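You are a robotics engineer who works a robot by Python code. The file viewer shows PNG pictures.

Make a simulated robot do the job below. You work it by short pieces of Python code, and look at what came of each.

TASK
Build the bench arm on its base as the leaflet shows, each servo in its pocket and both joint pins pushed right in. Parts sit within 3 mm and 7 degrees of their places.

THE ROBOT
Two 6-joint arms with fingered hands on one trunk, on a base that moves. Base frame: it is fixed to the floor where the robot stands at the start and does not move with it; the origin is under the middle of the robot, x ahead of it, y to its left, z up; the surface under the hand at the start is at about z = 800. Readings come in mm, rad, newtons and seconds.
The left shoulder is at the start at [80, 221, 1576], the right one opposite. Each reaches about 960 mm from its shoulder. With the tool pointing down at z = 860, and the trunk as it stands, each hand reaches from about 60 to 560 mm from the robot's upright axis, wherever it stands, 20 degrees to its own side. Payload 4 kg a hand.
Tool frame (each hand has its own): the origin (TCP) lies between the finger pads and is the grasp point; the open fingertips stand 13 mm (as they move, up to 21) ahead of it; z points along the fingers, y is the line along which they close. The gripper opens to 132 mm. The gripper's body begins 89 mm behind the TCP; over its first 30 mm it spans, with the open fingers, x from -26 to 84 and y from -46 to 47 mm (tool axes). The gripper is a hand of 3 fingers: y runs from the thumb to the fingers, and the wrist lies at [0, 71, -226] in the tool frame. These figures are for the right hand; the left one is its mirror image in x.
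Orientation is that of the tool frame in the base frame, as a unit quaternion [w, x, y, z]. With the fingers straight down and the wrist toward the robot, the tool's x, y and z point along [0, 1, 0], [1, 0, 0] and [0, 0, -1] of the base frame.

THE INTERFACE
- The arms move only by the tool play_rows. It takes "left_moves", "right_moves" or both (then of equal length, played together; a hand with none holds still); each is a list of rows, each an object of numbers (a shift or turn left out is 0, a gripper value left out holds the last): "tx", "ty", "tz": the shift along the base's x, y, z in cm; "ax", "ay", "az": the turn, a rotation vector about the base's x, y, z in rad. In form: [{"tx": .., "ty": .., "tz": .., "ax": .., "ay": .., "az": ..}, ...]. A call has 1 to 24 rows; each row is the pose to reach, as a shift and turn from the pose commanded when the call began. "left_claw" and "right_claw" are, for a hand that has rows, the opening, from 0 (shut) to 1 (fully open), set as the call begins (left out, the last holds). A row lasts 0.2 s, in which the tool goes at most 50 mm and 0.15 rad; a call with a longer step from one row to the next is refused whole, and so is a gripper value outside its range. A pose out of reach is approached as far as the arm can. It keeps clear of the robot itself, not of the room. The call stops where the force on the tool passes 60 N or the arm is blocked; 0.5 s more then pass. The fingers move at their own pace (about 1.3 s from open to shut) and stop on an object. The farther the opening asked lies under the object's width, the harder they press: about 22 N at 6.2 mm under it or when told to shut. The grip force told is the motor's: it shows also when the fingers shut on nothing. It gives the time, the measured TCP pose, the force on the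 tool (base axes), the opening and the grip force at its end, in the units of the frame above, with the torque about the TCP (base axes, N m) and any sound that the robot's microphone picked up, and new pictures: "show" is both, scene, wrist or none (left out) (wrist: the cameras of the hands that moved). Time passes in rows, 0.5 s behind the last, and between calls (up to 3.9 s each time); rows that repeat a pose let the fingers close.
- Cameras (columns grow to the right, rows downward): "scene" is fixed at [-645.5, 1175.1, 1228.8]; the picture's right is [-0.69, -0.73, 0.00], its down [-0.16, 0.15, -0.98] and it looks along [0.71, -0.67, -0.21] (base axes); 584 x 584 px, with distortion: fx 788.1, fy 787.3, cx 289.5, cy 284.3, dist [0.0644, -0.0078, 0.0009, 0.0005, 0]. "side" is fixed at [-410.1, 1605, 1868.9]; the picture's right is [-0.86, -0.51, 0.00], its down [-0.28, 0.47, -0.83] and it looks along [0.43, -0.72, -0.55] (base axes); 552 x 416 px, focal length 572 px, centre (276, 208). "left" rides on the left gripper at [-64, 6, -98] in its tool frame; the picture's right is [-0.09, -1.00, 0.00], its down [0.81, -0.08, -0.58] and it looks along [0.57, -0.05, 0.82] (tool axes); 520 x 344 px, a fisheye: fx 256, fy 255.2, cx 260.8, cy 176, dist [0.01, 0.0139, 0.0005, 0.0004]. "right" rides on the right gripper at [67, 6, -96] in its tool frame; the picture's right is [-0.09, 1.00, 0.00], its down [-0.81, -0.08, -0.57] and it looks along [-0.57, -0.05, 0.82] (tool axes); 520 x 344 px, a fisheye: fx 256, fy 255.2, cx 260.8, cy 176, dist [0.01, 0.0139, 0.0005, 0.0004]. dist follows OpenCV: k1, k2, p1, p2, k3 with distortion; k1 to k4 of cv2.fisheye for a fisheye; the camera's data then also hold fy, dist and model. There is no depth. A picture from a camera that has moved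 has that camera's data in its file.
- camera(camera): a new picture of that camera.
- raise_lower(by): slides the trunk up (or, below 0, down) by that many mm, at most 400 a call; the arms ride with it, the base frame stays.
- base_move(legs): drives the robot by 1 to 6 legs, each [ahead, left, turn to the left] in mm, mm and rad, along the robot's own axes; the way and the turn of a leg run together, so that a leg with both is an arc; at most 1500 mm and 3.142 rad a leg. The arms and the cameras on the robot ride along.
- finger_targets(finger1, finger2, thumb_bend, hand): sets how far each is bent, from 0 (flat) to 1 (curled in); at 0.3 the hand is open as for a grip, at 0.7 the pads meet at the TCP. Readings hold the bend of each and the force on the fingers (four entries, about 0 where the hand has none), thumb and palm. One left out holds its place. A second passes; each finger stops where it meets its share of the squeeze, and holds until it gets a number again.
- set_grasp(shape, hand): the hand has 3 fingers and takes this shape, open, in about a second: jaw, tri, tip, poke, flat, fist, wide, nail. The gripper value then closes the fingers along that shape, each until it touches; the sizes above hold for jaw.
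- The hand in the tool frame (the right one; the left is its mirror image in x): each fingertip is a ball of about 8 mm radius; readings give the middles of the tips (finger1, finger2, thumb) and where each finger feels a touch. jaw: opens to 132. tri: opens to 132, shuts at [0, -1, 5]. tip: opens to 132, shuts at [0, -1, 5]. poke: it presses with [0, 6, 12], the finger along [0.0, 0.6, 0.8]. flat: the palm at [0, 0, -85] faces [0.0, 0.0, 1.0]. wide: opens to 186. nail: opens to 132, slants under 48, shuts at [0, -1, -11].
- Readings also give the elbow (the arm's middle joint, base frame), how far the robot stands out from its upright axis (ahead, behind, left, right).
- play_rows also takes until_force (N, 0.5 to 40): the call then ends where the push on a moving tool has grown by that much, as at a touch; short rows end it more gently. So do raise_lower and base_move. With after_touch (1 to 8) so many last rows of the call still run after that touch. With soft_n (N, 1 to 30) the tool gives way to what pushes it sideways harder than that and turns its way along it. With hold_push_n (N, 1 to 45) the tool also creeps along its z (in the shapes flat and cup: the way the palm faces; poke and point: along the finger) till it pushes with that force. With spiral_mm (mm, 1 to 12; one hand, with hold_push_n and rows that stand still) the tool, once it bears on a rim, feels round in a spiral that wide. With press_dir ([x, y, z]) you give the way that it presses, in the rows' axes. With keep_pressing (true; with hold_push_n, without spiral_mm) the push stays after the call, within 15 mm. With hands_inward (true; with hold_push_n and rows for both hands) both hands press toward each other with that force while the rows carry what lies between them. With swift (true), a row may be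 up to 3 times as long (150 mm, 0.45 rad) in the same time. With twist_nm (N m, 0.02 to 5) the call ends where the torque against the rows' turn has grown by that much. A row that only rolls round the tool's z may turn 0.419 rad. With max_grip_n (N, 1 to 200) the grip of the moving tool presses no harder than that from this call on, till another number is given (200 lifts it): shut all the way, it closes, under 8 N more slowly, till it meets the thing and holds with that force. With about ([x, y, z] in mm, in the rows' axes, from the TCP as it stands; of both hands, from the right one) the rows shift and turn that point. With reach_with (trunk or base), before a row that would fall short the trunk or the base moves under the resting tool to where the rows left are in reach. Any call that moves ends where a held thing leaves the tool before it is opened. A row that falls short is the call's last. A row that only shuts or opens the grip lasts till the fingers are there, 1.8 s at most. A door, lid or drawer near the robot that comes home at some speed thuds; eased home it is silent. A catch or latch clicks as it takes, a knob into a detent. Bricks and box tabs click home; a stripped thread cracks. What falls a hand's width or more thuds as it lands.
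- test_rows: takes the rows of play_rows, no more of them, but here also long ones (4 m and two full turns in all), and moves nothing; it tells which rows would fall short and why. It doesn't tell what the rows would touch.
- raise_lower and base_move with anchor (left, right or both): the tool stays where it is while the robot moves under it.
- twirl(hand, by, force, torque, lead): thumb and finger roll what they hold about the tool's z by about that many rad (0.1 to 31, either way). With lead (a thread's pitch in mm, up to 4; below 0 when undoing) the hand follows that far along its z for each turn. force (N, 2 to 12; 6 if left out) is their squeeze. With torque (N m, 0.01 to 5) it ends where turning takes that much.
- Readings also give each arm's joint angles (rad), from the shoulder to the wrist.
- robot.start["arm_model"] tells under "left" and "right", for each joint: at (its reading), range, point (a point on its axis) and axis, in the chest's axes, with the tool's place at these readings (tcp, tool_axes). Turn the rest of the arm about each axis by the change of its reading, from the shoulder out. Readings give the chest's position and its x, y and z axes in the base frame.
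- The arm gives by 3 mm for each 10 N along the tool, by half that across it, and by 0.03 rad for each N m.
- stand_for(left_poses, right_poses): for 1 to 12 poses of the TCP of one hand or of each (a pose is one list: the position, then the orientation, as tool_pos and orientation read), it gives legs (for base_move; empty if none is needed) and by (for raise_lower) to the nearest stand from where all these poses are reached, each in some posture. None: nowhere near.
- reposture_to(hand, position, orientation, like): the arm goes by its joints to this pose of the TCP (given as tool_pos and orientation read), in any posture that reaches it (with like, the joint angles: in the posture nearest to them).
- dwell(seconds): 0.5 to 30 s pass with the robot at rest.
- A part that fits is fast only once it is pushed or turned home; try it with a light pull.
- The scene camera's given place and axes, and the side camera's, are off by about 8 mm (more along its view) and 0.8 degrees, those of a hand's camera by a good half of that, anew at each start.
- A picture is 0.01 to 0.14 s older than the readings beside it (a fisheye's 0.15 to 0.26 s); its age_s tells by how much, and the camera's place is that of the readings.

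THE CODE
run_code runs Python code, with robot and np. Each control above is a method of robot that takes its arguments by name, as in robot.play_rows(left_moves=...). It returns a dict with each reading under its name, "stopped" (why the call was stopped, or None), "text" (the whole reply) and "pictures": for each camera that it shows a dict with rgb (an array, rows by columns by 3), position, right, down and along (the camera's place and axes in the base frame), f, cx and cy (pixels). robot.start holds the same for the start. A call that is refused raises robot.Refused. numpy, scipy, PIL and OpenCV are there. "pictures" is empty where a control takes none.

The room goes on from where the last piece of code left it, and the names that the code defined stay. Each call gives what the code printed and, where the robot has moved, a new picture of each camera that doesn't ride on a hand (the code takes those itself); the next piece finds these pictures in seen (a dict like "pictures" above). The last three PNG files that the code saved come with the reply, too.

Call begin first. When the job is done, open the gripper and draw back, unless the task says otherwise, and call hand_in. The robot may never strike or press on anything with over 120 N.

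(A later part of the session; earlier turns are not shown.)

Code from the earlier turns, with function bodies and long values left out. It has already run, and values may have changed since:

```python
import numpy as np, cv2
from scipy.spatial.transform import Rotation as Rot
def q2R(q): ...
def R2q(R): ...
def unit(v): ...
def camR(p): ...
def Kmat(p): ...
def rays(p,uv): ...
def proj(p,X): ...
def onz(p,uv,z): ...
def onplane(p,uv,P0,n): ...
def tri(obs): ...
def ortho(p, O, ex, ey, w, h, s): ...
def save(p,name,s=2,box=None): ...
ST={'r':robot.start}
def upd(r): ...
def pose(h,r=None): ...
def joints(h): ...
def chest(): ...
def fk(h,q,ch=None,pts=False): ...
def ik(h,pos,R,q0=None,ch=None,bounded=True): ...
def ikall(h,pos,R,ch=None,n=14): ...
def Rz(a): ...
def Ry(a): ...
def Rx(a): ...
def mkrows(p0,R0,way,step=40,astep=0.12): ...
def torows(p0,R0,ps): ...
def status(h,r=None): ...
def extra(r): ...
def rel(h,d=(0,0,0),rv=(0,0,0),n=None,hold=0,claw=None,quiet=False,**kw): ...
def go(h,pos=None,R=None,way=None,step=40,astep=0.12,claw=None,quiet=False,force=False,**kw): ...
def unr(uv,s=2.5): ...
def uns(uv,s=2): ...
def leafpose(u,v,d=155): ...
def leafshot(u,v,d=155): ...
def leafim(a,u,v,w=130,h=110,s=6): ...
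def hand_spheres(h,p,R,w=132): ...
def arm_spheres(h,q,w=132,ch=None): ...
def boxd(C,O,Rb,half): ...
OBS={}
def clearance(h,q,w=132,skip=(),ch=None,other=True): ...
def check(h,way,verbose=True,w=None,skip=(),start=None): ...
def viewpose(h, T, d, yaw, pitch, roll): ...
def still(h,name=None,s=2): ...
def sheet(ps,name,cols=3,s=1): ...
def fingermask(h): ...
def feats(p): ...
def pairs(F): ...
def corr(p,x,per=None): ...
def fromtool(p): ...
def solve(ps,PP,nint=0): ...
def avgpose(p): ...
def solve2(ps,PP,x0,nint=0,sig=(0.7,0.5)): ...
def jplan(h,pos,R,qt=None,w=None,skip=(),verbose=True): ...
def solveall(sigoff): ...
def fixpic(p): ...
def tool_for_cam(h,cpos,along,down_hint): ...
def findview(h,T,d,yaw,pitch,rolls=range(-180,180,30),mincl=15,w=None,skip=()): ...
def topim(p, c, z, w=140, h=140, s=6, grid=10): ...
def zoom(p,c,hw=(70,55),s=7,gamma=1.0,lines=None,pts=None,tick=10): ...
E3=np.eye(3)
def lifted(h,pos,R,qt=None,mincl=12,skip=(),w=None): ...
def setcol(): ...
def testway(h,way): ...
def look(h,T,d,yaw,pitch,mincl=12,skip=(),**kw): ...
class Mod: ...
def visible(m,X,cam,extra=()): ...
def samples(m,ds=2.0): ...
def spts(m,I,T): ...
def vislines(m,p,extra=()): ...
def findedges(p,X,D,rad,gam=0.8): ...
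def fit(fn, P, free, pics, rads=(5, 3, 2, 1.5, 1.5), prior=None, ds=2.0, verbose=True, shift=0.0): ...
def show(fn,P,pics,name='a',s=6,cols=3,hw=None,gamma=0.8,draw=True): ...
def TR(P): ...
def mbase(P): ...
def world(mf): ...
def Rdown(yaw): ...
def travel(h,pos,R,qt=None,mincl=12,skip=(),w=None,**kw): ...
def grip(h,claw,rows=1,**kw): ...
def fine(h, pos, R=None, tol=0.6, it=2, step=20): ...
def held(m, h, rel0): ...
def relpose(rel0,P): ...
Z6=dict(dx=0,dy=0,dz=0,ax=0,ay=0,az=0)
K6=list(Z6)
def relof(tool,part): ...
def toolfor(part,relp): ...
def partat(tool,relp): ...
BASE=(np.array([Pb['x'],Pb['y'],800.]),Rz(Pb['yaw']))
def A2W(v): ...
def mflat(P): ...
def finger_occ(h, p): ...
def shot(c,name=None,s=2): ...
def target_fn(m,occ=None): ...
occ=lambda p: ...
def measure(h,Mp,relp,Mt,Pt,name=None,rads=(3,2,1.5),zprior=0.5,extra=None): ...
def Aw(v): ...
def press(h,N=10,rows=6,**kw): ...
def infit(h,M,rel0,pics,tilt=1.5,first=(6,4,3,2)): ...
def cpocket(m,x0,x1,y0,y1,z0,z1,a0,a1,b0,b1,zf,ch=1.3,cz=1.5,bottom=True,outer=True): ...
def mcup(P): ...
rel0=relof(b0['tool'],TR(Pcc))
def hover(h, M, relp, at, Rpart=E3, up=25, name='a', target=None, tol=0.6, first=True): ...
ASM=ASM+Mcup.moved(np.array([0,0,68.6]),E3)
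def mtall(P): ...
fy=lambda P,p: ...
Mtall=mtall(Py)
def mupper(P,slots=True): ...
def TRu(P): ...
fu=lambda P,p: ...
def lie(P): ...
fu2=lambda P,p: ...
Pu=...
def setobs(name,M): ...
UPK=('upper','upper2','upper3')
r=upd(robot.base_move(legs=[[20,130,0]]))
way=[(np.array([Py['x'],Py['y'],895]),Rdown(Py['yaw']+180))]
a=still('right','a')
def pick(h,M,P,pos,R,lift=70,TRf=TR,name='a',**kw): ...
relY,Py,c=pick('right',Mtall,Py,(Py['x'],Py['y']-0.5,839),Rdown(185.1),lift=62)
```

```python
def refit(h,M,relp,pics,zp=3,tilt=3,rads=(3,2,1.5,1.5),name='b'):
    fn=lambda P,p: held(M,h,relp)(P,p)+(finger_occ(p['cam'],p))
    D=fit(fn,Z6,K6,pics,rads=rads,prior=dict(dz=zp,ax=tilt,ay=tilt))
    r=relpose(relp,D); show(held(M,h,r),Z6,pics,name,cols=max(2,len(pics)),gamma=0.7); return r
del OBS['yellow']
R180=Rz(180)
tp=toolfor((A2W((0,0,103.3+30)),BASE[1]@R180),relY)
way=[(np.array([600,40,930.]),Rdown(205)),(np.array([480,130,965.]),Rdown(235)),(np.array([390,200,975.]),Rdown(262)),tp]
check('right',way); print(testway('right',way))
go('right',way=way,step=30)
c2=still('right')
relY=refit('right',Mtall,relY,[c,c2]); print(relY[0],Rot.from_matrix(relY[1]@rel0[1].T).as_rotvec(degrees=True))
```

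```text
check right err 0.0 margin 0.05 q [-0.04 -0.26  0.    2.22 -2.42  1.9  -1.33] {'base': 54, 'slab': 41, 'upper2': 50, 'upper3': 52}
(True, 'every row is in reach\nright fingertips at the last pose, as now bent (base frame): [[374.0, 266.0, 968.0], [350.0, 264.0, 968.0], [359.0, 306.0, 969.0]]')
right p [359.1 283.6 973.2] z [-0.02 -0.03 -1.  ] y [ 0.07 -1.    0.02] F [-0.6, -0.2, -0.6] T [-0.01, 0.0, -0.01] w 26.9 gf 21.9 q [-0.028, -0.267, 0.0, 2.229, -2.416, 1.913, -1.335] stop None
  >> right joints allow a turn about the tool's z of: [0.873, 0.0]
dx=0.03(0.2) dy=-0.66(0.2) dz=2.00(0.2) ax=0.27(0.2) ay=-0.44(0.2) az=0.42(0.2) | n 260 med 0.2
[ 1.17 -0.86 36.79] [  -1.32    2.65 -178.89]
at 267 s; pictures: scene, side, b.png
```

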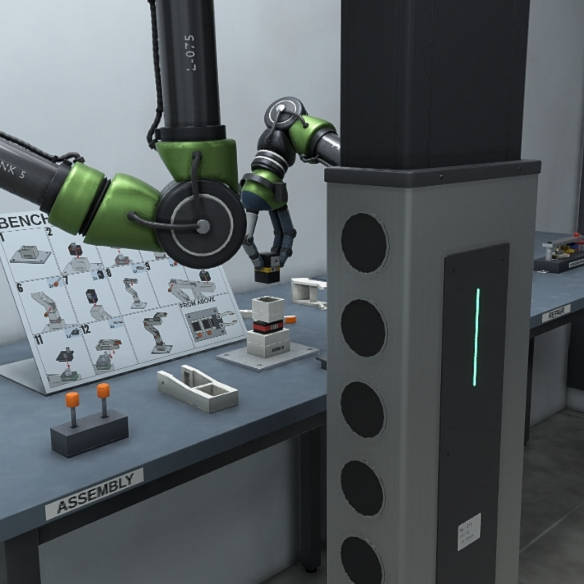

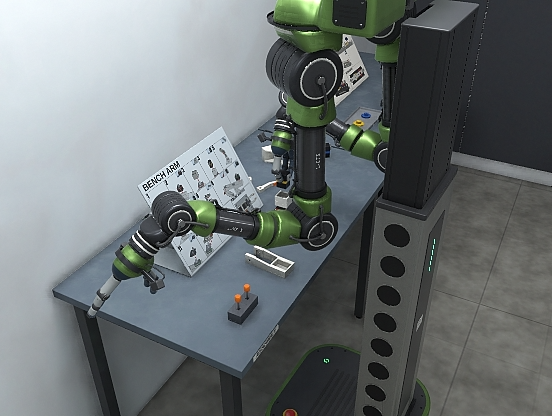

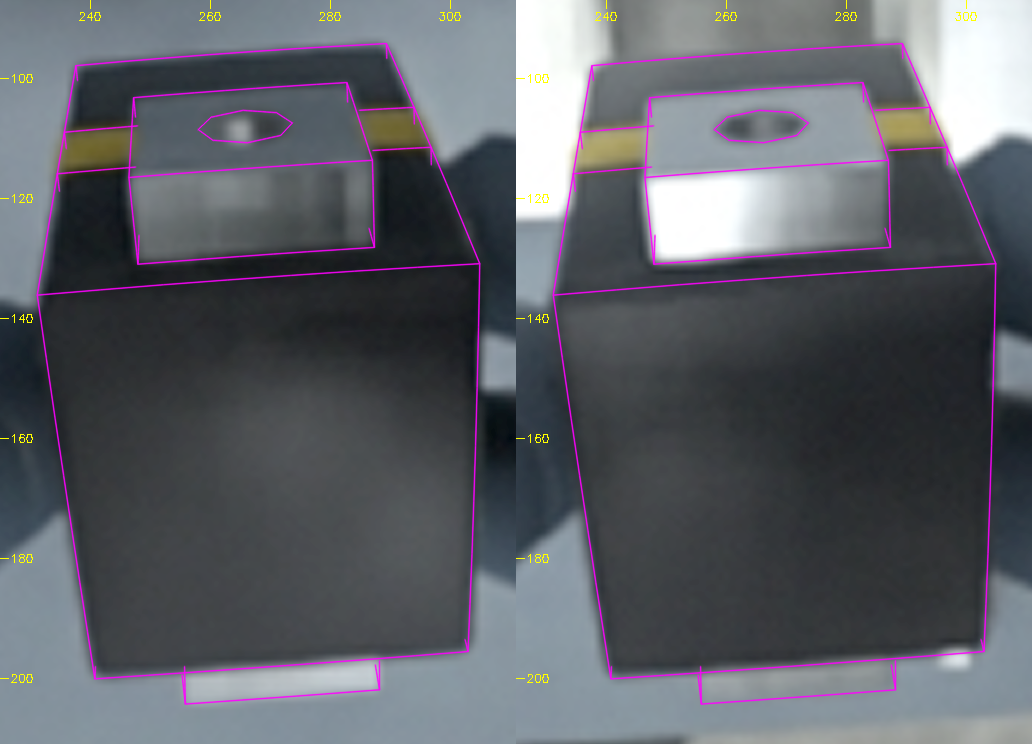

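```python
tp=toolfor((A2W((0,0,103.3+9)),BASE[1]@R180),relY); go('right',*tp,step=15)
for yaw,pitch in ((-87,20),(-87,30),(-70,25)):
    b=findview('left',A2W((0,0,110)),235,yaw,pitch,mincl=20)
    if b: print(yaw,pitch,b[0],b[1][0],b[2],b[3],{k:round(v) for k,v in clearance('left',b[2]).items() if v<70})
```

```text
right p [360.5 287.2 949.3] z [-0.01 -0.03 -1.  ] y [ 0.07 -1.    0.03] F [-0.2, -0.4, 0.1] T [-0.02, 0.02, 0.0] w 26.9 gf 21.6 q [-0.045, -0.284, 0.0, 2.171, -2.445, 1.843, -1.379] stop None
  >> right joints allow a turn about the tool's z of: [0.873, -0.175]
-87 20 2.581250913166526 [352.64 392.86 950.82] [-0.48 -0.26  0.    2.06  0.18 -1.27 -2.19] -30 {'slab': 55, 'other': 59}
-87 30 2.6215447267573695 [352.65 384.74 967.89] [-0.75 -0.34  0.    2.19 -0.22 -1.05 -2.25] 0 {'other': 54}
-70 25 3.236267369016452 [322.83 382.15 960.08] [-0.71 -0.34  0.    2.18 -0.15 -1.37 -1.67] -30 {'slab': 65, 'other': 62}
at 268 s; pictures: scene, side
```

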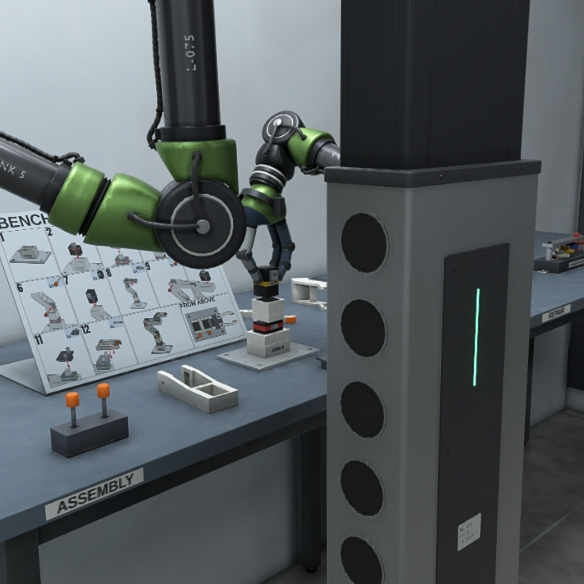

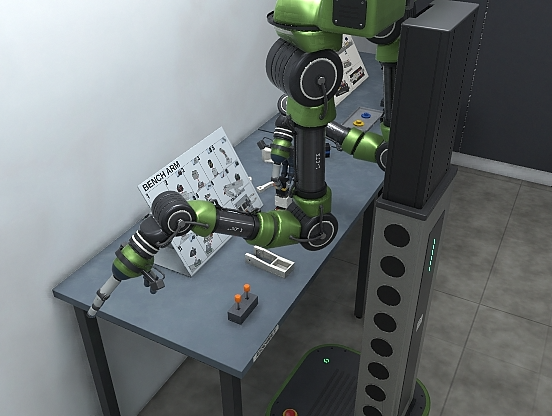

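```python
b=findview('left',A2W((0,0,110)),235,-87,20,mincl=20)
way=lifted('left',*b[1],qt=b[2],mincl=25); print({k:round(v) for k,v in ST['cl'].items() if v<70})
ok,t=testway('left',way); print(t)
if ok:
    go('left',way=way,force=True)
    l1=still('left','a'); r1=still('right')
```

```text
{'leaf': 33, 'slab': 55, 'other': 54}
every row is in reach
left fingertips at the last pose, as now bent (base frame): [[281.0, 389.0, 972.0], [290.0, 371.0, 985.0], [419.0, 401.0, 916.0]]
left p [353.3 393.2 949.2] z [-0.26 -0.61 -0.74] y [-0.89 -0.13  0.43] F [-1.0, 1.4, -0.2] T [-0.01, 0.0, -0.01] w 132.0 gf 0.1 q [-0.482, -0.262, 0.0, 2.07, 0.176, -1.271, -2.18] stop None
  >> left joints allow a turn about the tool's z of: [0.524, -1.047]
at 275 s; pictures: scene, side, a.png
```

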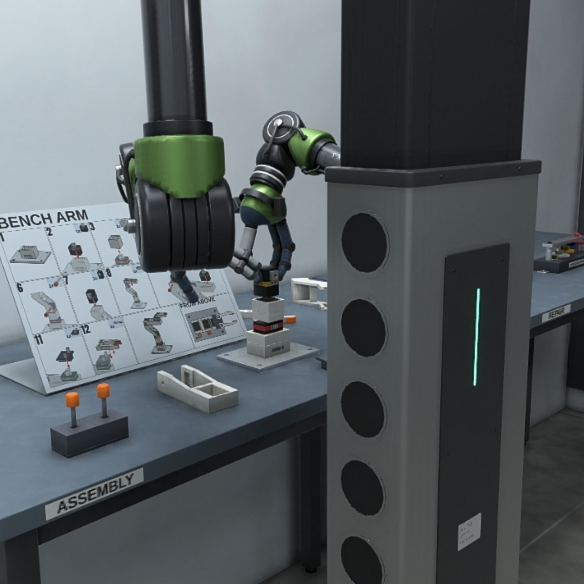

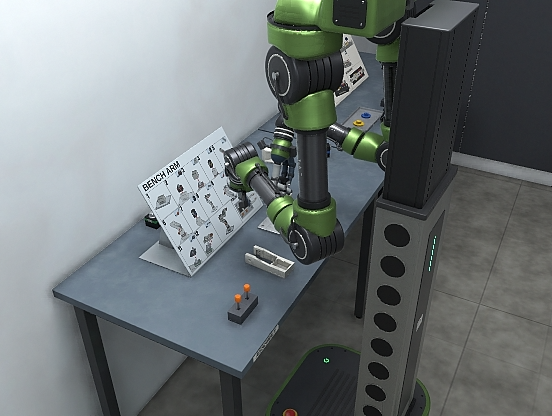

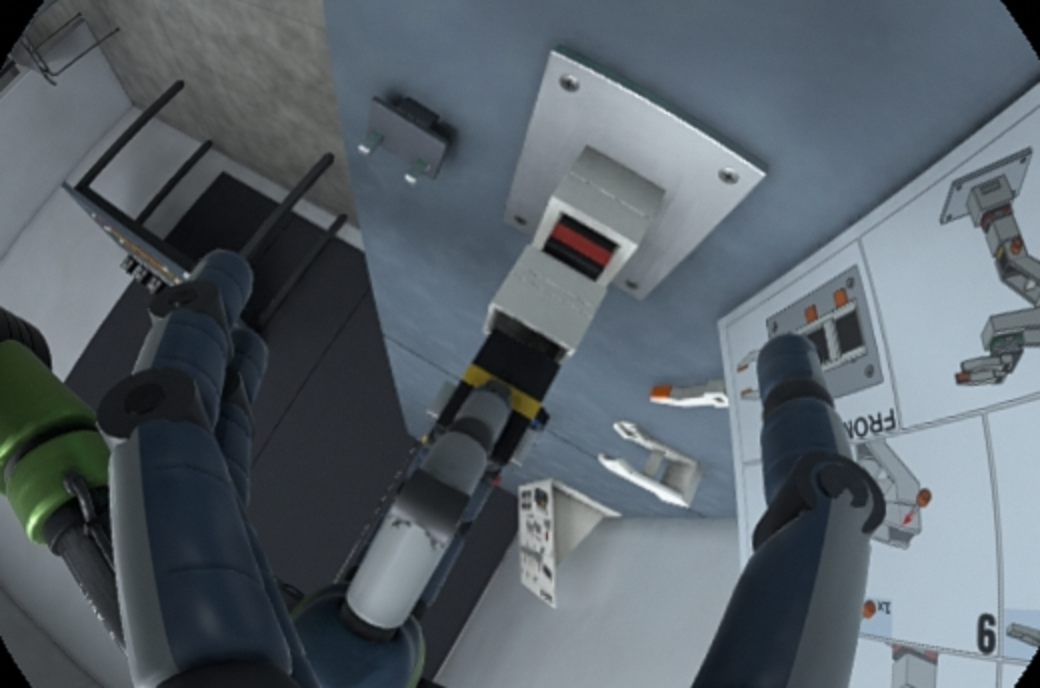

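```python
src6=r'''
def bothocc(p):
    h=p['cam']; o='left' if h=='right' else 'right'
    return finger_occ(h,p)+finger_occ(o,dict(tool=p['other'],tips=p['otips']))
def register(p,Mt,occ=None,rads=(4,3,2,1.5)):
    # move the camera a little so that the stack shows at its known place
    Mw=Mt.moved(*BASE); c=np.array(p['position']); oc=bothocc(p)+(occ.occ() if occ else Mod())
    def TT(P):
        R=Rot.from_rotvec([P['ax'],P['ay'],P['az']],degrees=True).as_matrix(); return c+np.array([P['dx'],P['dy'],P['dz']])-R@c,R
    D=fit(lambda P,q: Mw.moved(*TT(P))+oc,Z6,K6,[p],rads=rads,prior=dict(dx=2,dy=2,dz=2,ax=0.3,ay=0.3,az=0.3),verbose=False)
    t,R=TT(D); q=dict(p); q['position']=R.T@(c-t); q['right'],q['down'],q['along']=(R.T@camR(p)).T
    q['tool']=(R.T@(p['tool'][0]-t),R.T@p['tool'][1]); q['reg']=np.array([D[k] for k in K6]); return q
def stereo(h,M,relp,Mt=None,name='a',cams=None,rads=(3,2,1.5,1.5),pics=None,prior=None,s=6):
    Mt=Mt or ASM; o='left' if h=='right' else 'right'
    if pics is None:
        upd(robot.dwell(seconds=0.6)); pics=[shot(c) for c in (cams or (h,o))]
    tool=pics[0]['tool'] if pics[0]['cam']==h else pics[0]['other']
    pp=partat(tool,relp); ps=[register(p,Mt,M.moved(*pp)) for p in pics]
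    if ps[0]['cam']==h: tool=ps[0]['tool']; pp=partat(tool,relp)
    Mw=Mt.moved(*BASE).occ()
    fn=lambda P,p: M.moved(*relpose(pp,P))+Mw+bothocc(p)
    D=fit(fn,Z6,K6,ps,rads=rads,prior=prior or dict(dx=3,dy=3,dz=3,ax=2,ay=2,az=2),verbose=False)
    pw=relpose(pp,D); d=BASE[1].T@(pw[0]-BASE[0]); Rp=BASE[1].T@pw[1]
    print('reg',[p['reg'][:3] for p in ps],'inhand',np.array([D[k] for k in K6]),'| at',d)
    if name:
        ims=[]
        for p in ps:
            m=M.moved(*pw)+Mt.moved(*BASE)+bothocc(p); uv=proj(p,np.array(M.moved(*pw).E).reshape(-1,3)); c=(uv.min(0)+uv.max(0))/2; hw=int(max(55,(uv.max(0)-uv.min(0)).max()/2+22))
            ims.append(cv2.resize(zoom(p,c,(hw,hw),max(2,int(round(400/hw))),0.75,lines=vislines(m,p),tick=20),(780,780)))
        sheet(ims,name,len(ims),1)
    ST['ps']=ps
    return d,Rp,relof(tool,pw)
def rdeg(R): return Rot.from_matrix(R).as_rotvec(degrees=True)
def trim(h,relp,d,Rp,at,Rt):
    er=Rot.from_matrix(Rt@Rp.T).as_rotvec(); ab=pose(h)[1]@relp[0]
    return rel(h,Aw(np.array(at,float)-d),Aw(er),quiet=True,about=[float(v) for v in ab])
'''
open('lib6.py','w').write(src6); exec(src6)
d,Rp,relY2=stereo('right',Mtall,relY,pics=[r1,l1]); print(rdeg(Rp@R180.T))
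```

```text
reg [array([-1.18, -0.67, -0.24]), array([-1.05,  0.27,  0.28])] inhand [ 0.21 -0.29  0.17 -0.38  0.15  0.18] | at [ -1.62   2.52 112.04]
[ 0.27 -0.36  0.44]
at 275 s; pictures: a.png
```

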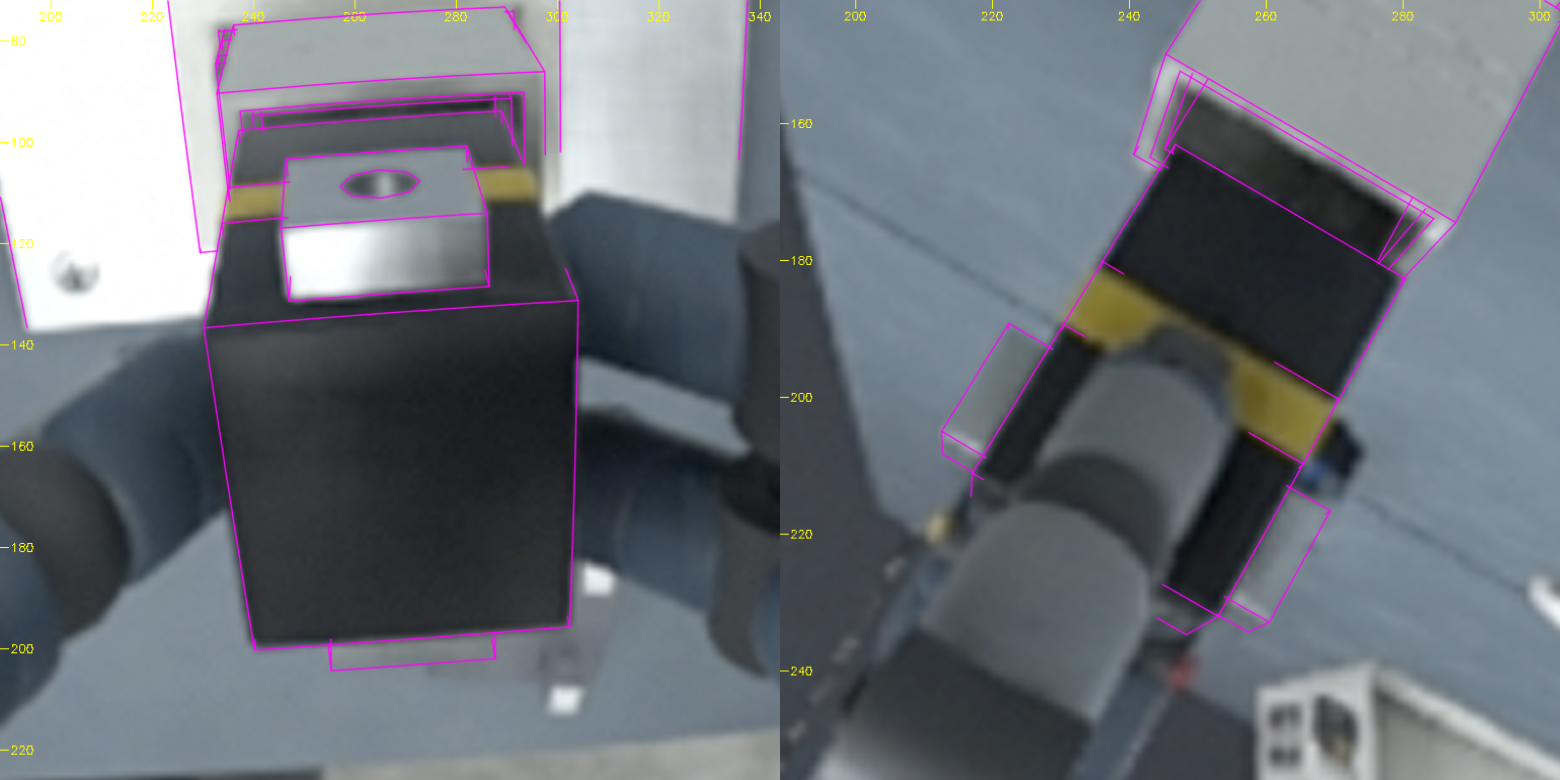

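```python
relY=relY2
def align(h,M,relp,at,Rt=E3,tol=0.6,atol=0.7,start=None,name='a',n=3,axes=(0,1),**kw):
    for k in range(n+1):
        if k==0 and start: d,Rp=start
        else: d,Rp,relp=stereo(h,M,relp,name=name,**kw)
        e=np.array(at,float)-d; er=rdeg(Rt@Rp.T); print('   err',e,er)
        if k==n or (np.linalg.norm(e[list(axes)])<tol and np.abs(er).max()<atol and np.linalg.norm(e)<3): break
        trim(h,relp,d,Rp,at,Rt)
    return e,relp
e,relY=align('right',Mtall,relY,(0,0,107),R180,start=(d,Rp))
if np.hypot(*e[:2])<0.9:
    r=rel('right',Aw((e[0],e[1],-25)),n=12,until_force=5)
    d,Rp,_=stereo('right',Mtall,relY); print(rdeg(Rp@R180.T))
```

```text
err [ 1.62 -2.52 -5.04] [-0.27  0.36 -0.44]
reg [array([-1.01, -0.46,  0.28]), array([-1.09,  0.29,  0.25])] inhand [ 0.14  0.05  0.01  0.08 -0.17 -0.01] | at [  0.61   0.78 106.84]
   err [-0.61 -0.78  0.16] [-0.48 -0.29  0.12]
reg [array([-1.42, -0.35,  0.34]), array([-1.13,  0.27,  0.26])] inhand [ 0.06  0.03 -0.29 -0.15 -0.12  0.05] | at [ -0.08   0.48 106.95]
   err [ 0.08 -0.48  0.05] [ 0.16 -0.41  0.01]
right p [358.4 285.  925. ] z [-0.02 -0.03 -1.  ] y [ 0.06 -1.    0.02] F [0.5, -1.7, 0.2] T [0.08, 0.02, 0.05] w 26.9 gf 22.0 q [-0.033, -0.298, 0.0, 2.108, -2.447, 1.791, -1.428] stop stopped in row 12 (right hand): the force on the tool changed by as much as was asked; the commanded pose now lies on the row's line, as far along as the tool got
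  >> right joints allow a turn about the tool's z of: [0.873, -0.349]
  >> heard: snap
  >> stopped in row 12 (right hand): the force on the tool changed by as much as was asked; the commanded pose now lies on the row's line, as far along as the tool got
reg [array([-1.75, -0.48,  1.56]), array([-1.18,  0.34,  0.42])] inhand [-0.07 -0.07 -0.04 -0.3   0.82  0.12] | at [-0.07  0.27 86.63]
[ 0.06 -0.25  0.13]
at 281 s; pictures: scene, side, a.png
```

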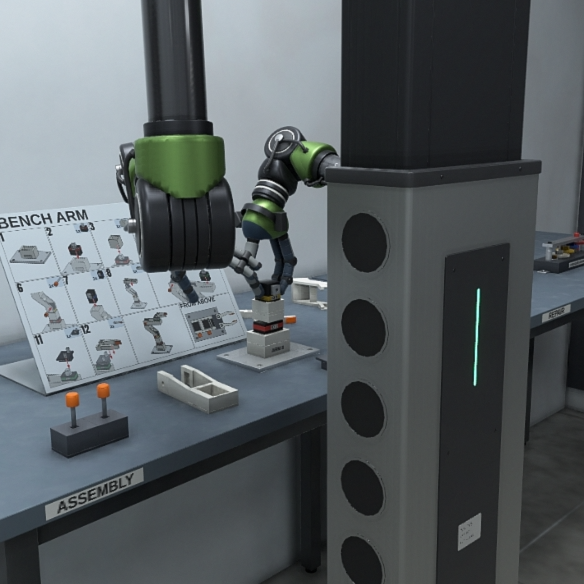

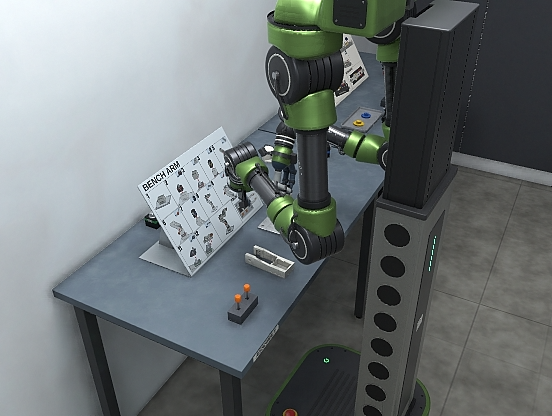

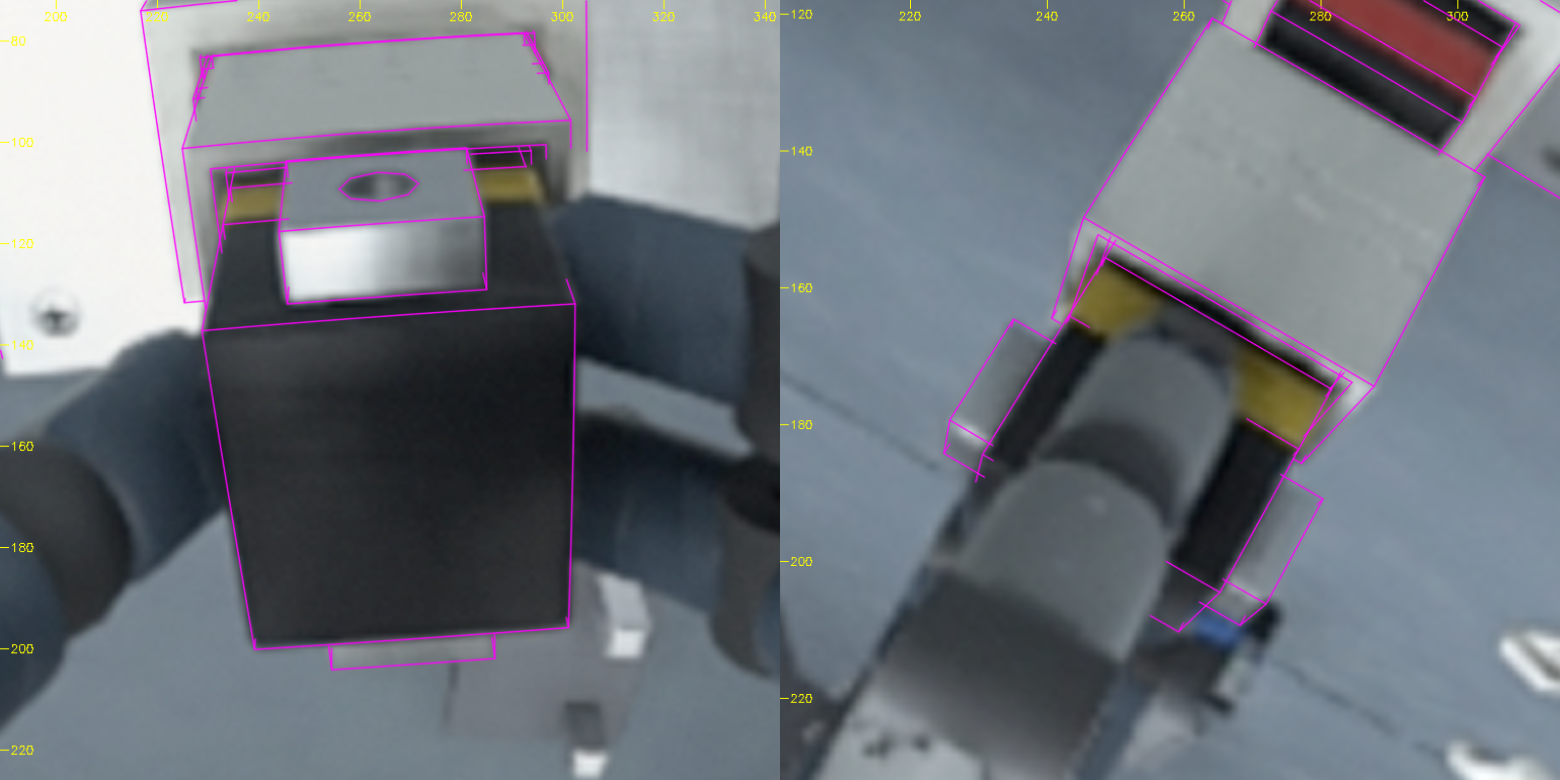

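```python
press('right',9)
d,Rp,_=stereo('right',Mtall,relY,name=None); print(rdeg(Rp@R180.T))
grip('right',0.42,4)
rel('right',(0,0,45),n=4)
ZY=86.3
ASM=ASM+Mtall.moved(np.array([0,0,ZY]),E3)
OBS['base']=(A2W((0,0,68)),BASE[1],(31,23.5,68))
ZP1=ZY+Py['bz']; print('pin1 height',ZP1)
def upgrasp(th,sy=1,y=-6):
    c,s=np.cos(np.radians(th)),np.sin(np.radians(th)); z=np.array([0,c,-s]); yv=np.array([sy,0,0.]); R=np.array([np.cross(yv,z),yv,z]).T
    return np.array([Pu['cx'],y,(Pu['z2']+Pu['z3'])/2])-5*z,R
cp,cR=chest()
for th in (45,):
    g=upgrasp(th); tu,Ru=TRu(Pu); gp=(tu+Ru@g[0],Ru@g[1]); pl=(A2W(np.array([0,0,ZP1])+g[0]),BASE[1]@g[1])
    print('pick',gp[0],'place',pl[0])
    for x,y,z in ((20,100,1376),(60,100,1376),(60,0,1426),(60,200,1326),(100,100,1426)):
        ch=(np.array([x+2,y,z]),E3)
        print(x,y,z,[(q.round(2).tolist(),round(m,2),{k:round(v) for k,v in clearance('right',q,56,ch=ch,skip=('slab','col')+UPK,other=False).items() if v<50}) for q,m in ikall('right',*gp,ch,n=8)])
    for x,y,z in ((0,300,1576),(-80,300,1576),(0,430,1576),(-80,430,1576),(-80,430,1476)):
        ch=(np.array([x+2,y,z]),E3); OBS['col']=((x-123,y,1000),E3,(80,90,700))
        print('pl',x,y,z,[(q.round(2).tolist(),round(m,2),{k:round(v) for k,v in clearance('right',q,56,ch=ch,skip=('slab',)+UPK,other=False).items() if v<50}) for q,m in ikall('right',*pl,ch,n=8)])
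setcol()
```

```text
right p [358.7 284.7 923.7] z [-0.02 -0.02 -1.  ] y [ 0.06 -1.    0.02] F [-0.4, -2.6, 8.7] T [0.08, 0.01, 0.07] w 26.9 gf 21.3 q [-0.031, -0.298, 0.0, 2.105, -2.447, 1.787, -1.433] stop None
  mean [-0.15, -2.24, 7.52]
  >> right joints allow a turn about the tool's z of: [0.873, -0.349]
reg [array([-1.66, -0.4 ,  0.95]), array([-0.86,  0.12,  0.65])] inhand [-0.22 -0.02  0.6  -0.2   0.76  0.24] | at [ 0.06  0.36 86.61]
[ 0.11 -0.2   0.24]
right p [359.1 284.3 924.2] z [-0.02 -0.02 -1.  ] y [ 0.06 -1.    0.02] F [-0.6, 0.7, 0.6] T [-0.01, 0.0, 0.0] w 55.1 gf 0.0 q [-0.028, -0.298, 0.0, 2.107, -2.445, 1.791, -1.433] stop None
  tips [[12.1, 35.6, 6.2], [-12.0, 35.3, 4.9], [-0.2, -36.4, 4.2]] ff [0.1, 0.0, 0.1, 0.0, 0.0, 0.0]
  >> right joints allow a turn about the tool's z of: [0.873, -0.349]
right p [358.1 284.  965.3] z [-0.03 -0.03 -1.  ] y [ 0.06 -1.    0.03] F [0.3, 1.0, 0.0] T [-0.01, 0.0, 0.0] w 55.1 gf 0.1 q [-0.037, -0.274, 0.0, 2.213, -2.428, 1.892, -1.337] stop None
  >> right joints allow a turn about the tool's z of: [0.873, -0.175]
pin1 height 123.40577591796821
pick [625.8  -49.69 835.67] place [ 348.89  329.47 1001.81]
20 100 1376 []
60 100 1376 [([0.13, 0.66, 0.0, 0.69, -2.19, 1.66, -0.89], 0.35, {'table': 15, 'wall': 27}), ([0.13, 0.66, 0.0, 0.69, 0.96, -1.66, 2.26], 0.35, {'table': 15, 'wall': 27})]
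60 0 1426 []
60 200 1326 [([0.29, 0.7, 0.0, 0.78, -2.21, 1.86, -0.88], 0.15, {'table': 15, 'wall': 27}), ([0.29, 0.7, 0.0, 0.78, 0.93, -1.86, 2.26], 0.15, {'table': 15, 'wall': 27})]
100 100 1426 [([0.13, 0.56, 0.0, 0.73, -2.19, 1.62, -0.95], 0.38, {'table': 15, 'wall': 27}), ([0.13, 0.56, 0.0, 0.73, 0.95, -1.62, 2.19], 0.38, {'table': 15, 'wall': 27})]
pl 0 300 1576 [([-0.99, -0.45, 0.0, 1.95, -0.13, -0.51, 2.3], 0.61, {'base': 45})]
pl -80 300 1576 [([-0.73, -0.31, 0.0, 1.86, -2.86, 0.57, -1.34], 0.01, {'base': 45}), ([-0.73, -0.31, 0.0, 1.86, 0.29, -0.57, 1.8], 0.71, {'base': 45})]
pl 0 430 1576 [([-0.37, -0.68, 0.0, 2.07, -2.32, 0.63, -2.03], 0.47, {'base': 45}), ([-0.37, -0.68, 0.0, 2.07, 0.82, -0.63, 1.11], 0.47, {'base': 45})]
pl -80 430 1576 [([-0.22, -0.48, 0.0, 1.97, -2.31, 0.81, -2.06], 0.55, {'base': 45}), ([-0.23, -0.48, 0.0, 1.97, 0.83, -0.81, 1.08], 0.6, {'base': 45})]
pl -80 430 1476 [([-0.23, -0.49, 0.0, 2.27, -2.47, 1.02, -1.82], 0.3, {'base': 45}), ([-0.23, -0.49, 0.0, 2.27, 0.68, -1.02, 1.33], 0.3, {'base': 45})]
at 287 s; pictures: scene, side
```

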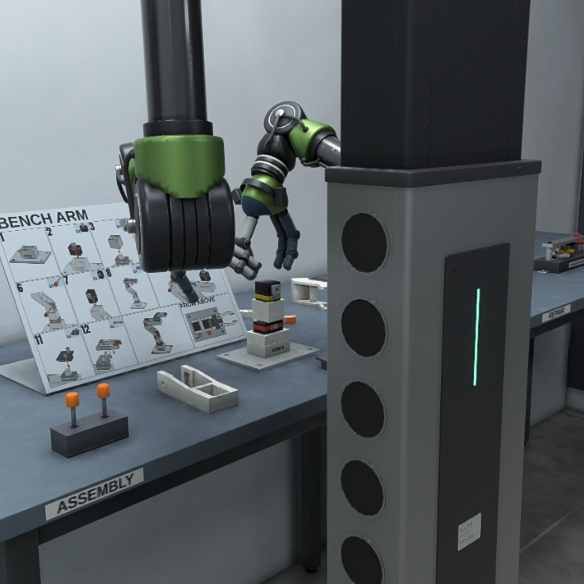

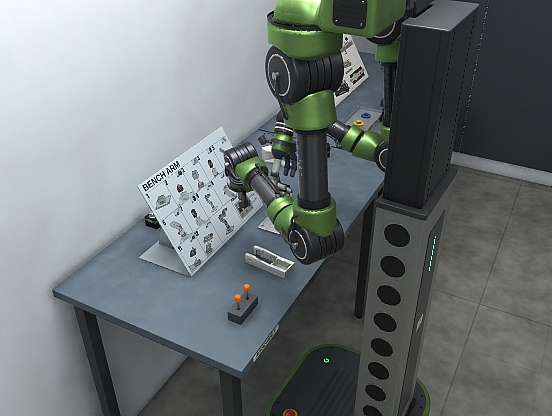

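```python
def park_left():
    c=chest()[0]; qt=np.array([0.75,-0.15,0,2.2,-0.07,-1.1,-2.4]); pr=fk('left',qt)
    print('park',pr[0]); return travel('left',*pr,qt=qt,mincl=20)
park_left()
go('right',way=[(np.array([410,170,965.]),Rdown(-100))])
def drive(dx,dy,dz=0,skip=('slab',),mincl=25):
    cp,cR=chest(); cl={}
    for t in np.linspace(0,1,8):
        for sh in ([dx*t,dy*t,max(dz,0)],[dx,dy,dz*t],[0,0,max(dz,0)*t]):
            if sh[0]==dx and sh[1]==dy and dz>0: sh=[dx,dy,dz]
            for h in ('left','right'):
                for k,v in clearance(h,joints(h),ST['r'][h+'_gripper_width'],skip=tuple(skip)+('col',),ch=(cp+sh,cR),other=False).items(): cl[h+k]=min(cl.get(h+k,1e9),v)
    print({k:round(v) for k,v in cl.items() if v<70})
    if min(cl.values())<mincl: raise RuntimeError('drive not clear')
    if dz>0: r=upd(robot.raise_lower(by=float(dz))); extra(r)
    if dx or dy: r=upd(robot.base_move(legs=[[float(dx),float(dy),-ST['r']['robot x, y, heading'][2]*0]])); extra(r)
    if dz<0: r=upd(robot.raise_lower(by=float(dz))); extra(r)
    setcol(); print(r['robot x, y, heading'],r['chest position'],r['stopped'],r['trunk travel left (down, up)']); status('left'); status('right')
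drive(80,-330,-60)
```

```text
park [ 452.87  918.91 1042.16]
left p [ 453.2  920.4 1043.7] z [ 0.52 -0.02 -0.86] y [-0.24 -0.96 -0.12] F [0.7, 1.0, 0.4] T [-0.05, 0.01, 0.02] w 132.0 gf 0.0 q [0.749, -0.161, 0.0, 2.22, -0.073, -1.103, -2.4] stop None
  >> left joints allow a turn about the tool's z of: [0.349, -1.222]
right p [409.3 170.2 964.8] z [ 0. -0. -1.] y [-0.17 -0.99 -0.  ] F [-0.9, -0.9, 0.0] T [-0.02, 0.02, -0.02] w 55.1 gf 0.0 q [0.36, -0.143, 0.0, 2.091, -2.384, 1.974, -1.463] stop None
  >> right joints allow a turn about the tool's z of: [1.222, 0.0]
{'leftleaf': -5, 'rightbase': 55, 'rightblue': 45}
Traceback (most recent call last):
  File "code68", line 20, in <module>
    drive(80,-330,-60)
    ~~~~~^^^^^^^^^^^^^
  File "code68", line 15, in drive
    if min(cl.values())<mincl: raise RuntimeError('drive not clear')
                               ^^^^^^^^^^^^^^^^^^^^^^^^^^^^^^^^^^^^^
RuntimeError: drive not clear
at 293 s; pictures: scene, side
```

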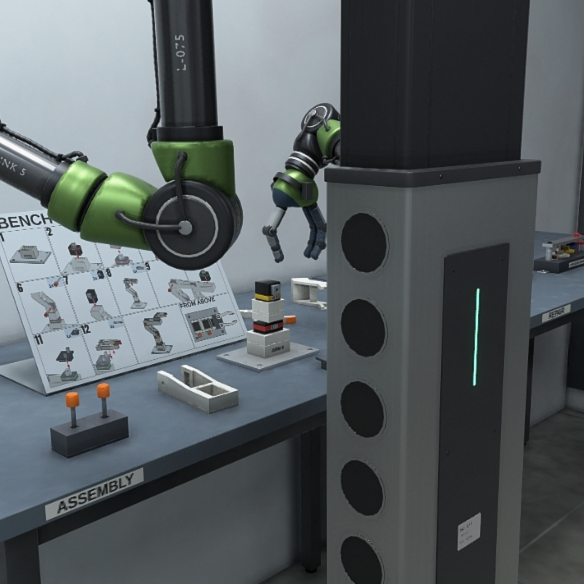

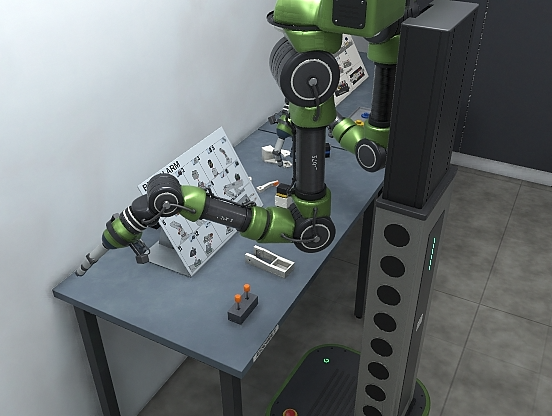

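```python
def park_left():
    qt=np.array([1.25,-0.05,0,2.2,-0.07,-1.1,-2.4]); pr=fk('left',qt)
    print('park',pr[0]); return travel('left',*pr,qt=qt,mincl=20)
park_left()
drive(80,-330,-60)
```

```text
park [ 292.49 1096.44 1088.44]
left p [ 291.9 1095.6 1087.6] z [ 0.49  0.3  -0.81] y [ 0.25 -0.95 -0.2 ] F [0.3, -0.9, -0.1] T [0.0, -0.02, 0.01] w 132.0 gf 0.0 q [1.264, -0.059, 0.0, 2.215, -0.054, -1.101, -2.414] stop None
  >> left joints allow a turn about the tool's z of: [0.349, -1.222]
{'rightbase': 56, 'rightblue': 46}
[98.8, 102.9, -0.001] [100.6, 102.8, 1417.9] None [-670.0, 170.0]
left p [ 372.1  766.8 1027.5] z [ 0.49  0.31 -0.82] y [ 0.25 -0.95 -0.2 ] F [-0.4, 0.2, -0.5] T [0.04, 0.0, -0.01] w 132.0 gf 0.0 q [1.262, -0.061, 0.0, 2.213, -0.056, -1.1, -2.414] stop None
right p [ 489.2 -159.8  904.7] z [ 0. -0. -1.] y [-0.17 -0.98  0.  ] F [0.5, 0.1, -0.1] T [0.01, -0.04, 0.01] w 55.1 gf 0.1 q [0.358, -0.143, 0.0, 2.091, -2.388, 1.969, -1.457] stop None
at 300 s; pictures: scene, side
```

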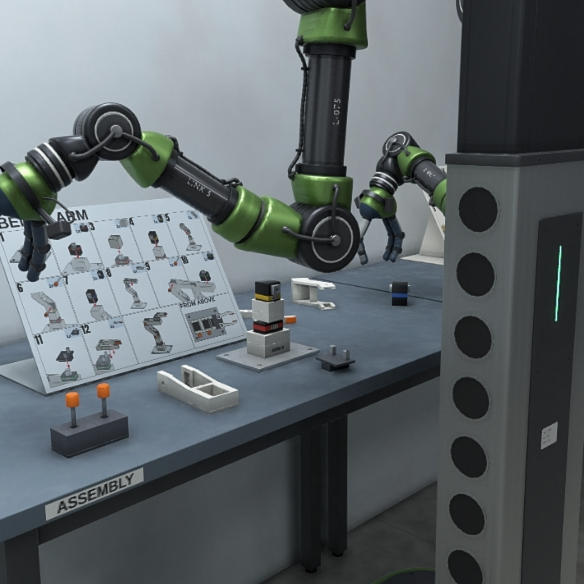

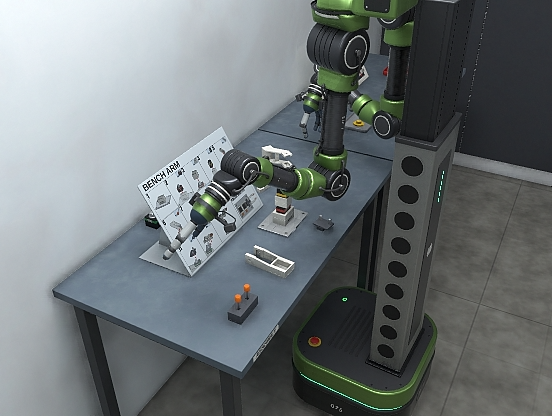

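```python
BL=[still('right')]
TH=43
g=upgrasp(TH); g=(g[0]+[0,0,0.4],g[1]); tu,Ru=TRu(Pu); gp=(tu+Ru@g[0],Ru@g[1])
pre=(gp[0]+[0,0,58],gp[1])
way=[(np.array([560,-110,905.]),Rdown(-115)),pre]
check('right',way); ok,t=testway('right',way); print(t)
if ok and min(v for k,v in ST['cl'].items() if k not in('slab','col'))>15:
    go('right',way=way,step=25,astep=0.09)
    a=still('right')
    Pu=fit(fu,Pu,['x','y','yaw'],[a],rads=(5,3,2,1.5))
    sheet([BL[0],a],'a',2,1.5); show(fu,Pu,[a],'b',cols=2,gamma=1.2)
```

```text
check right err 0.0 margin 0.12 q [ 0.14  0.47  0.    1.09 -2.18  1.76 -0.75] {'wall': 31, 'blue': 44, 'slab': 21, 'upper': 47, 'upper2': 25, 'upper3': 31}
every row is in reach
right fingertips at the last pose, as now bent (base frame): [[611.0, -81.0, 882.0], [597.0, -72.0, 899.0], [645.0, -17.0, 892.0]]
right p [626.7 -48.3 895.5] z [-0.57  0.37 -0.73] y [-0.55 -0.84  0.  ] F [0.4, 0.5, -0.5] T [0.02, 0.02, -0.02] w 55.1 gf 0.1 q [0.14, 0.45, 0.0, 1.127, -2.178, 1.775, -0.737] stop None
  >> right joints allow a turn about the tool's z of: [1.047, -0.524]
x=535.21(0.1) y=-42.78(0.1) yaw=-123.37(0.1) | n 402 med 0.26
at 304 s; pictures: scene, side, a.png, b.png
```

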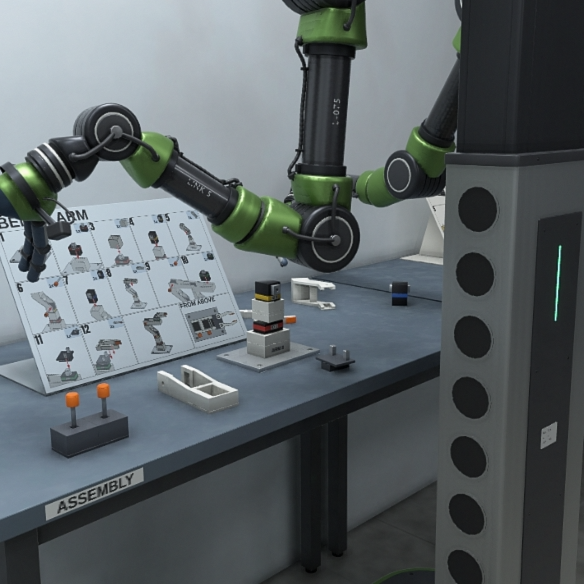

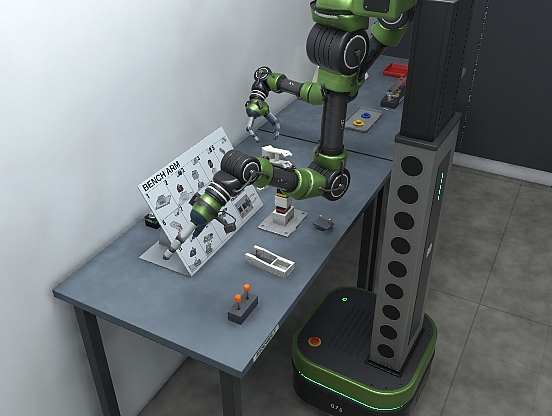

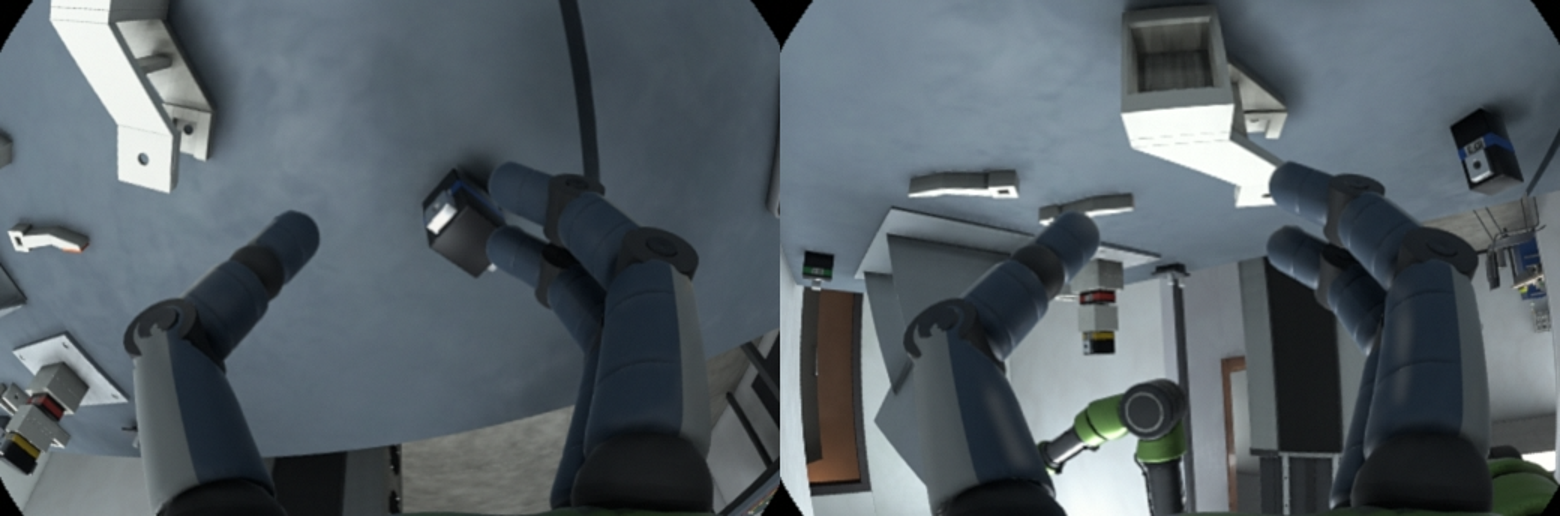

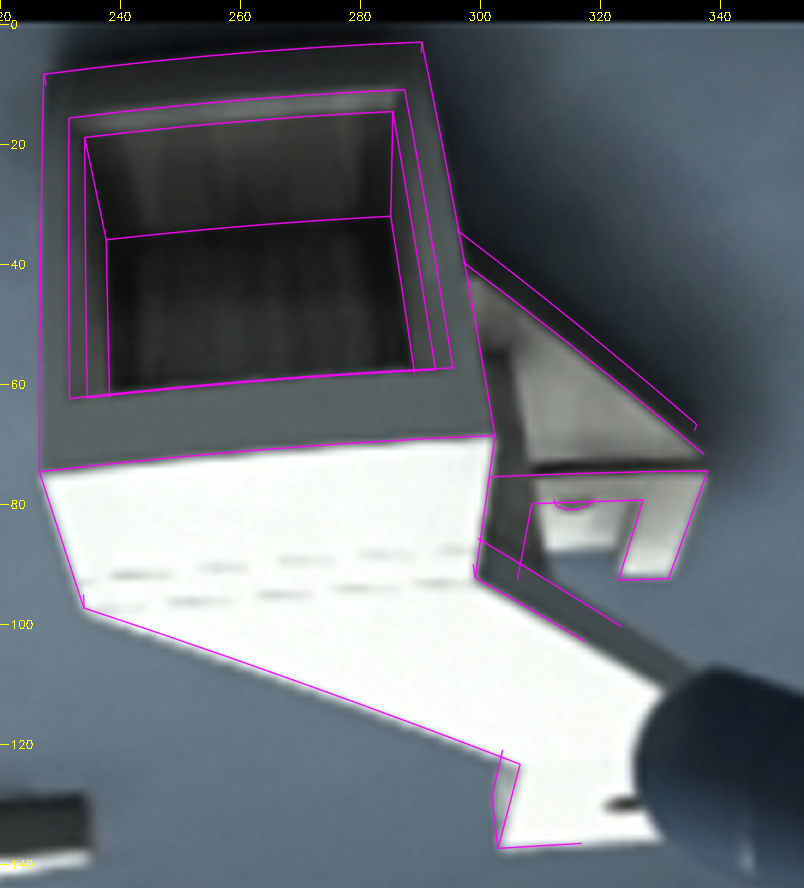

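```python
tu,Ru=TRu(Pu); gp=(tu+Ru@g[0],Ru@g[1])
go('right',gp[0]+[0,0,35],gp[1],quiet=True)
check('right',[gp],skip=('slab',))
r=go('right',*gp,step=5,until_force=4)
b0=fine('right',*gp,it=1)
Q=fit(fu,Pu,['x','y','yaw'],[b0],rads=(6,4,3,2,1.5))
tq,Rq=TRu(Q); tips=np.array(b0['tips'])@b0['tool'][1].T+b0['tool'][0]; print('tips in part',(tips-tq)@Rq)
save(b0,'a'); show(fu,Q,[b0],'b',cols=2)
```

```text
check right err 0.0 margin 0.33 q [ 0.13  0.51  0.    0.85 -2.2   1.64 -0.91] {'table': 15, 'wall': 32, 'upper': 41, 'upper2': 7, 'upper3': 4}
right p [627.5 -47.1 835.2] z [-0.57  0.37 -0.73] y [-0.55 -0.84  0.  ] F [-0.4, -0.4, 0.8] T [0.03, 0.0, 0.01] w 55.1 gf 0.1 q [0.14, 0.496, 0.0, 0.878, -2.201, 1.653, -0.897] stop None
  >> right joints allow a turn about the tool's z of: [1.047, -0.524]
fine right [626.32 -48.12 836.55] err [-0.74 -0.48 -0.76] [-0.2  -0.05  0.04] F [0.2, -0.6, -0.5]
x=535.69(0.1) y=-43.08(0.4) yaw=-123.95(0.2) | n 296 med 0.34
tips in part [[-10.91   2.47  82.92]
 [-11.01 -14.96  66.23]
 [-83.31  -7.87  74.76]]
at 309 s; pictures: scene, side, a.png, b.png
```

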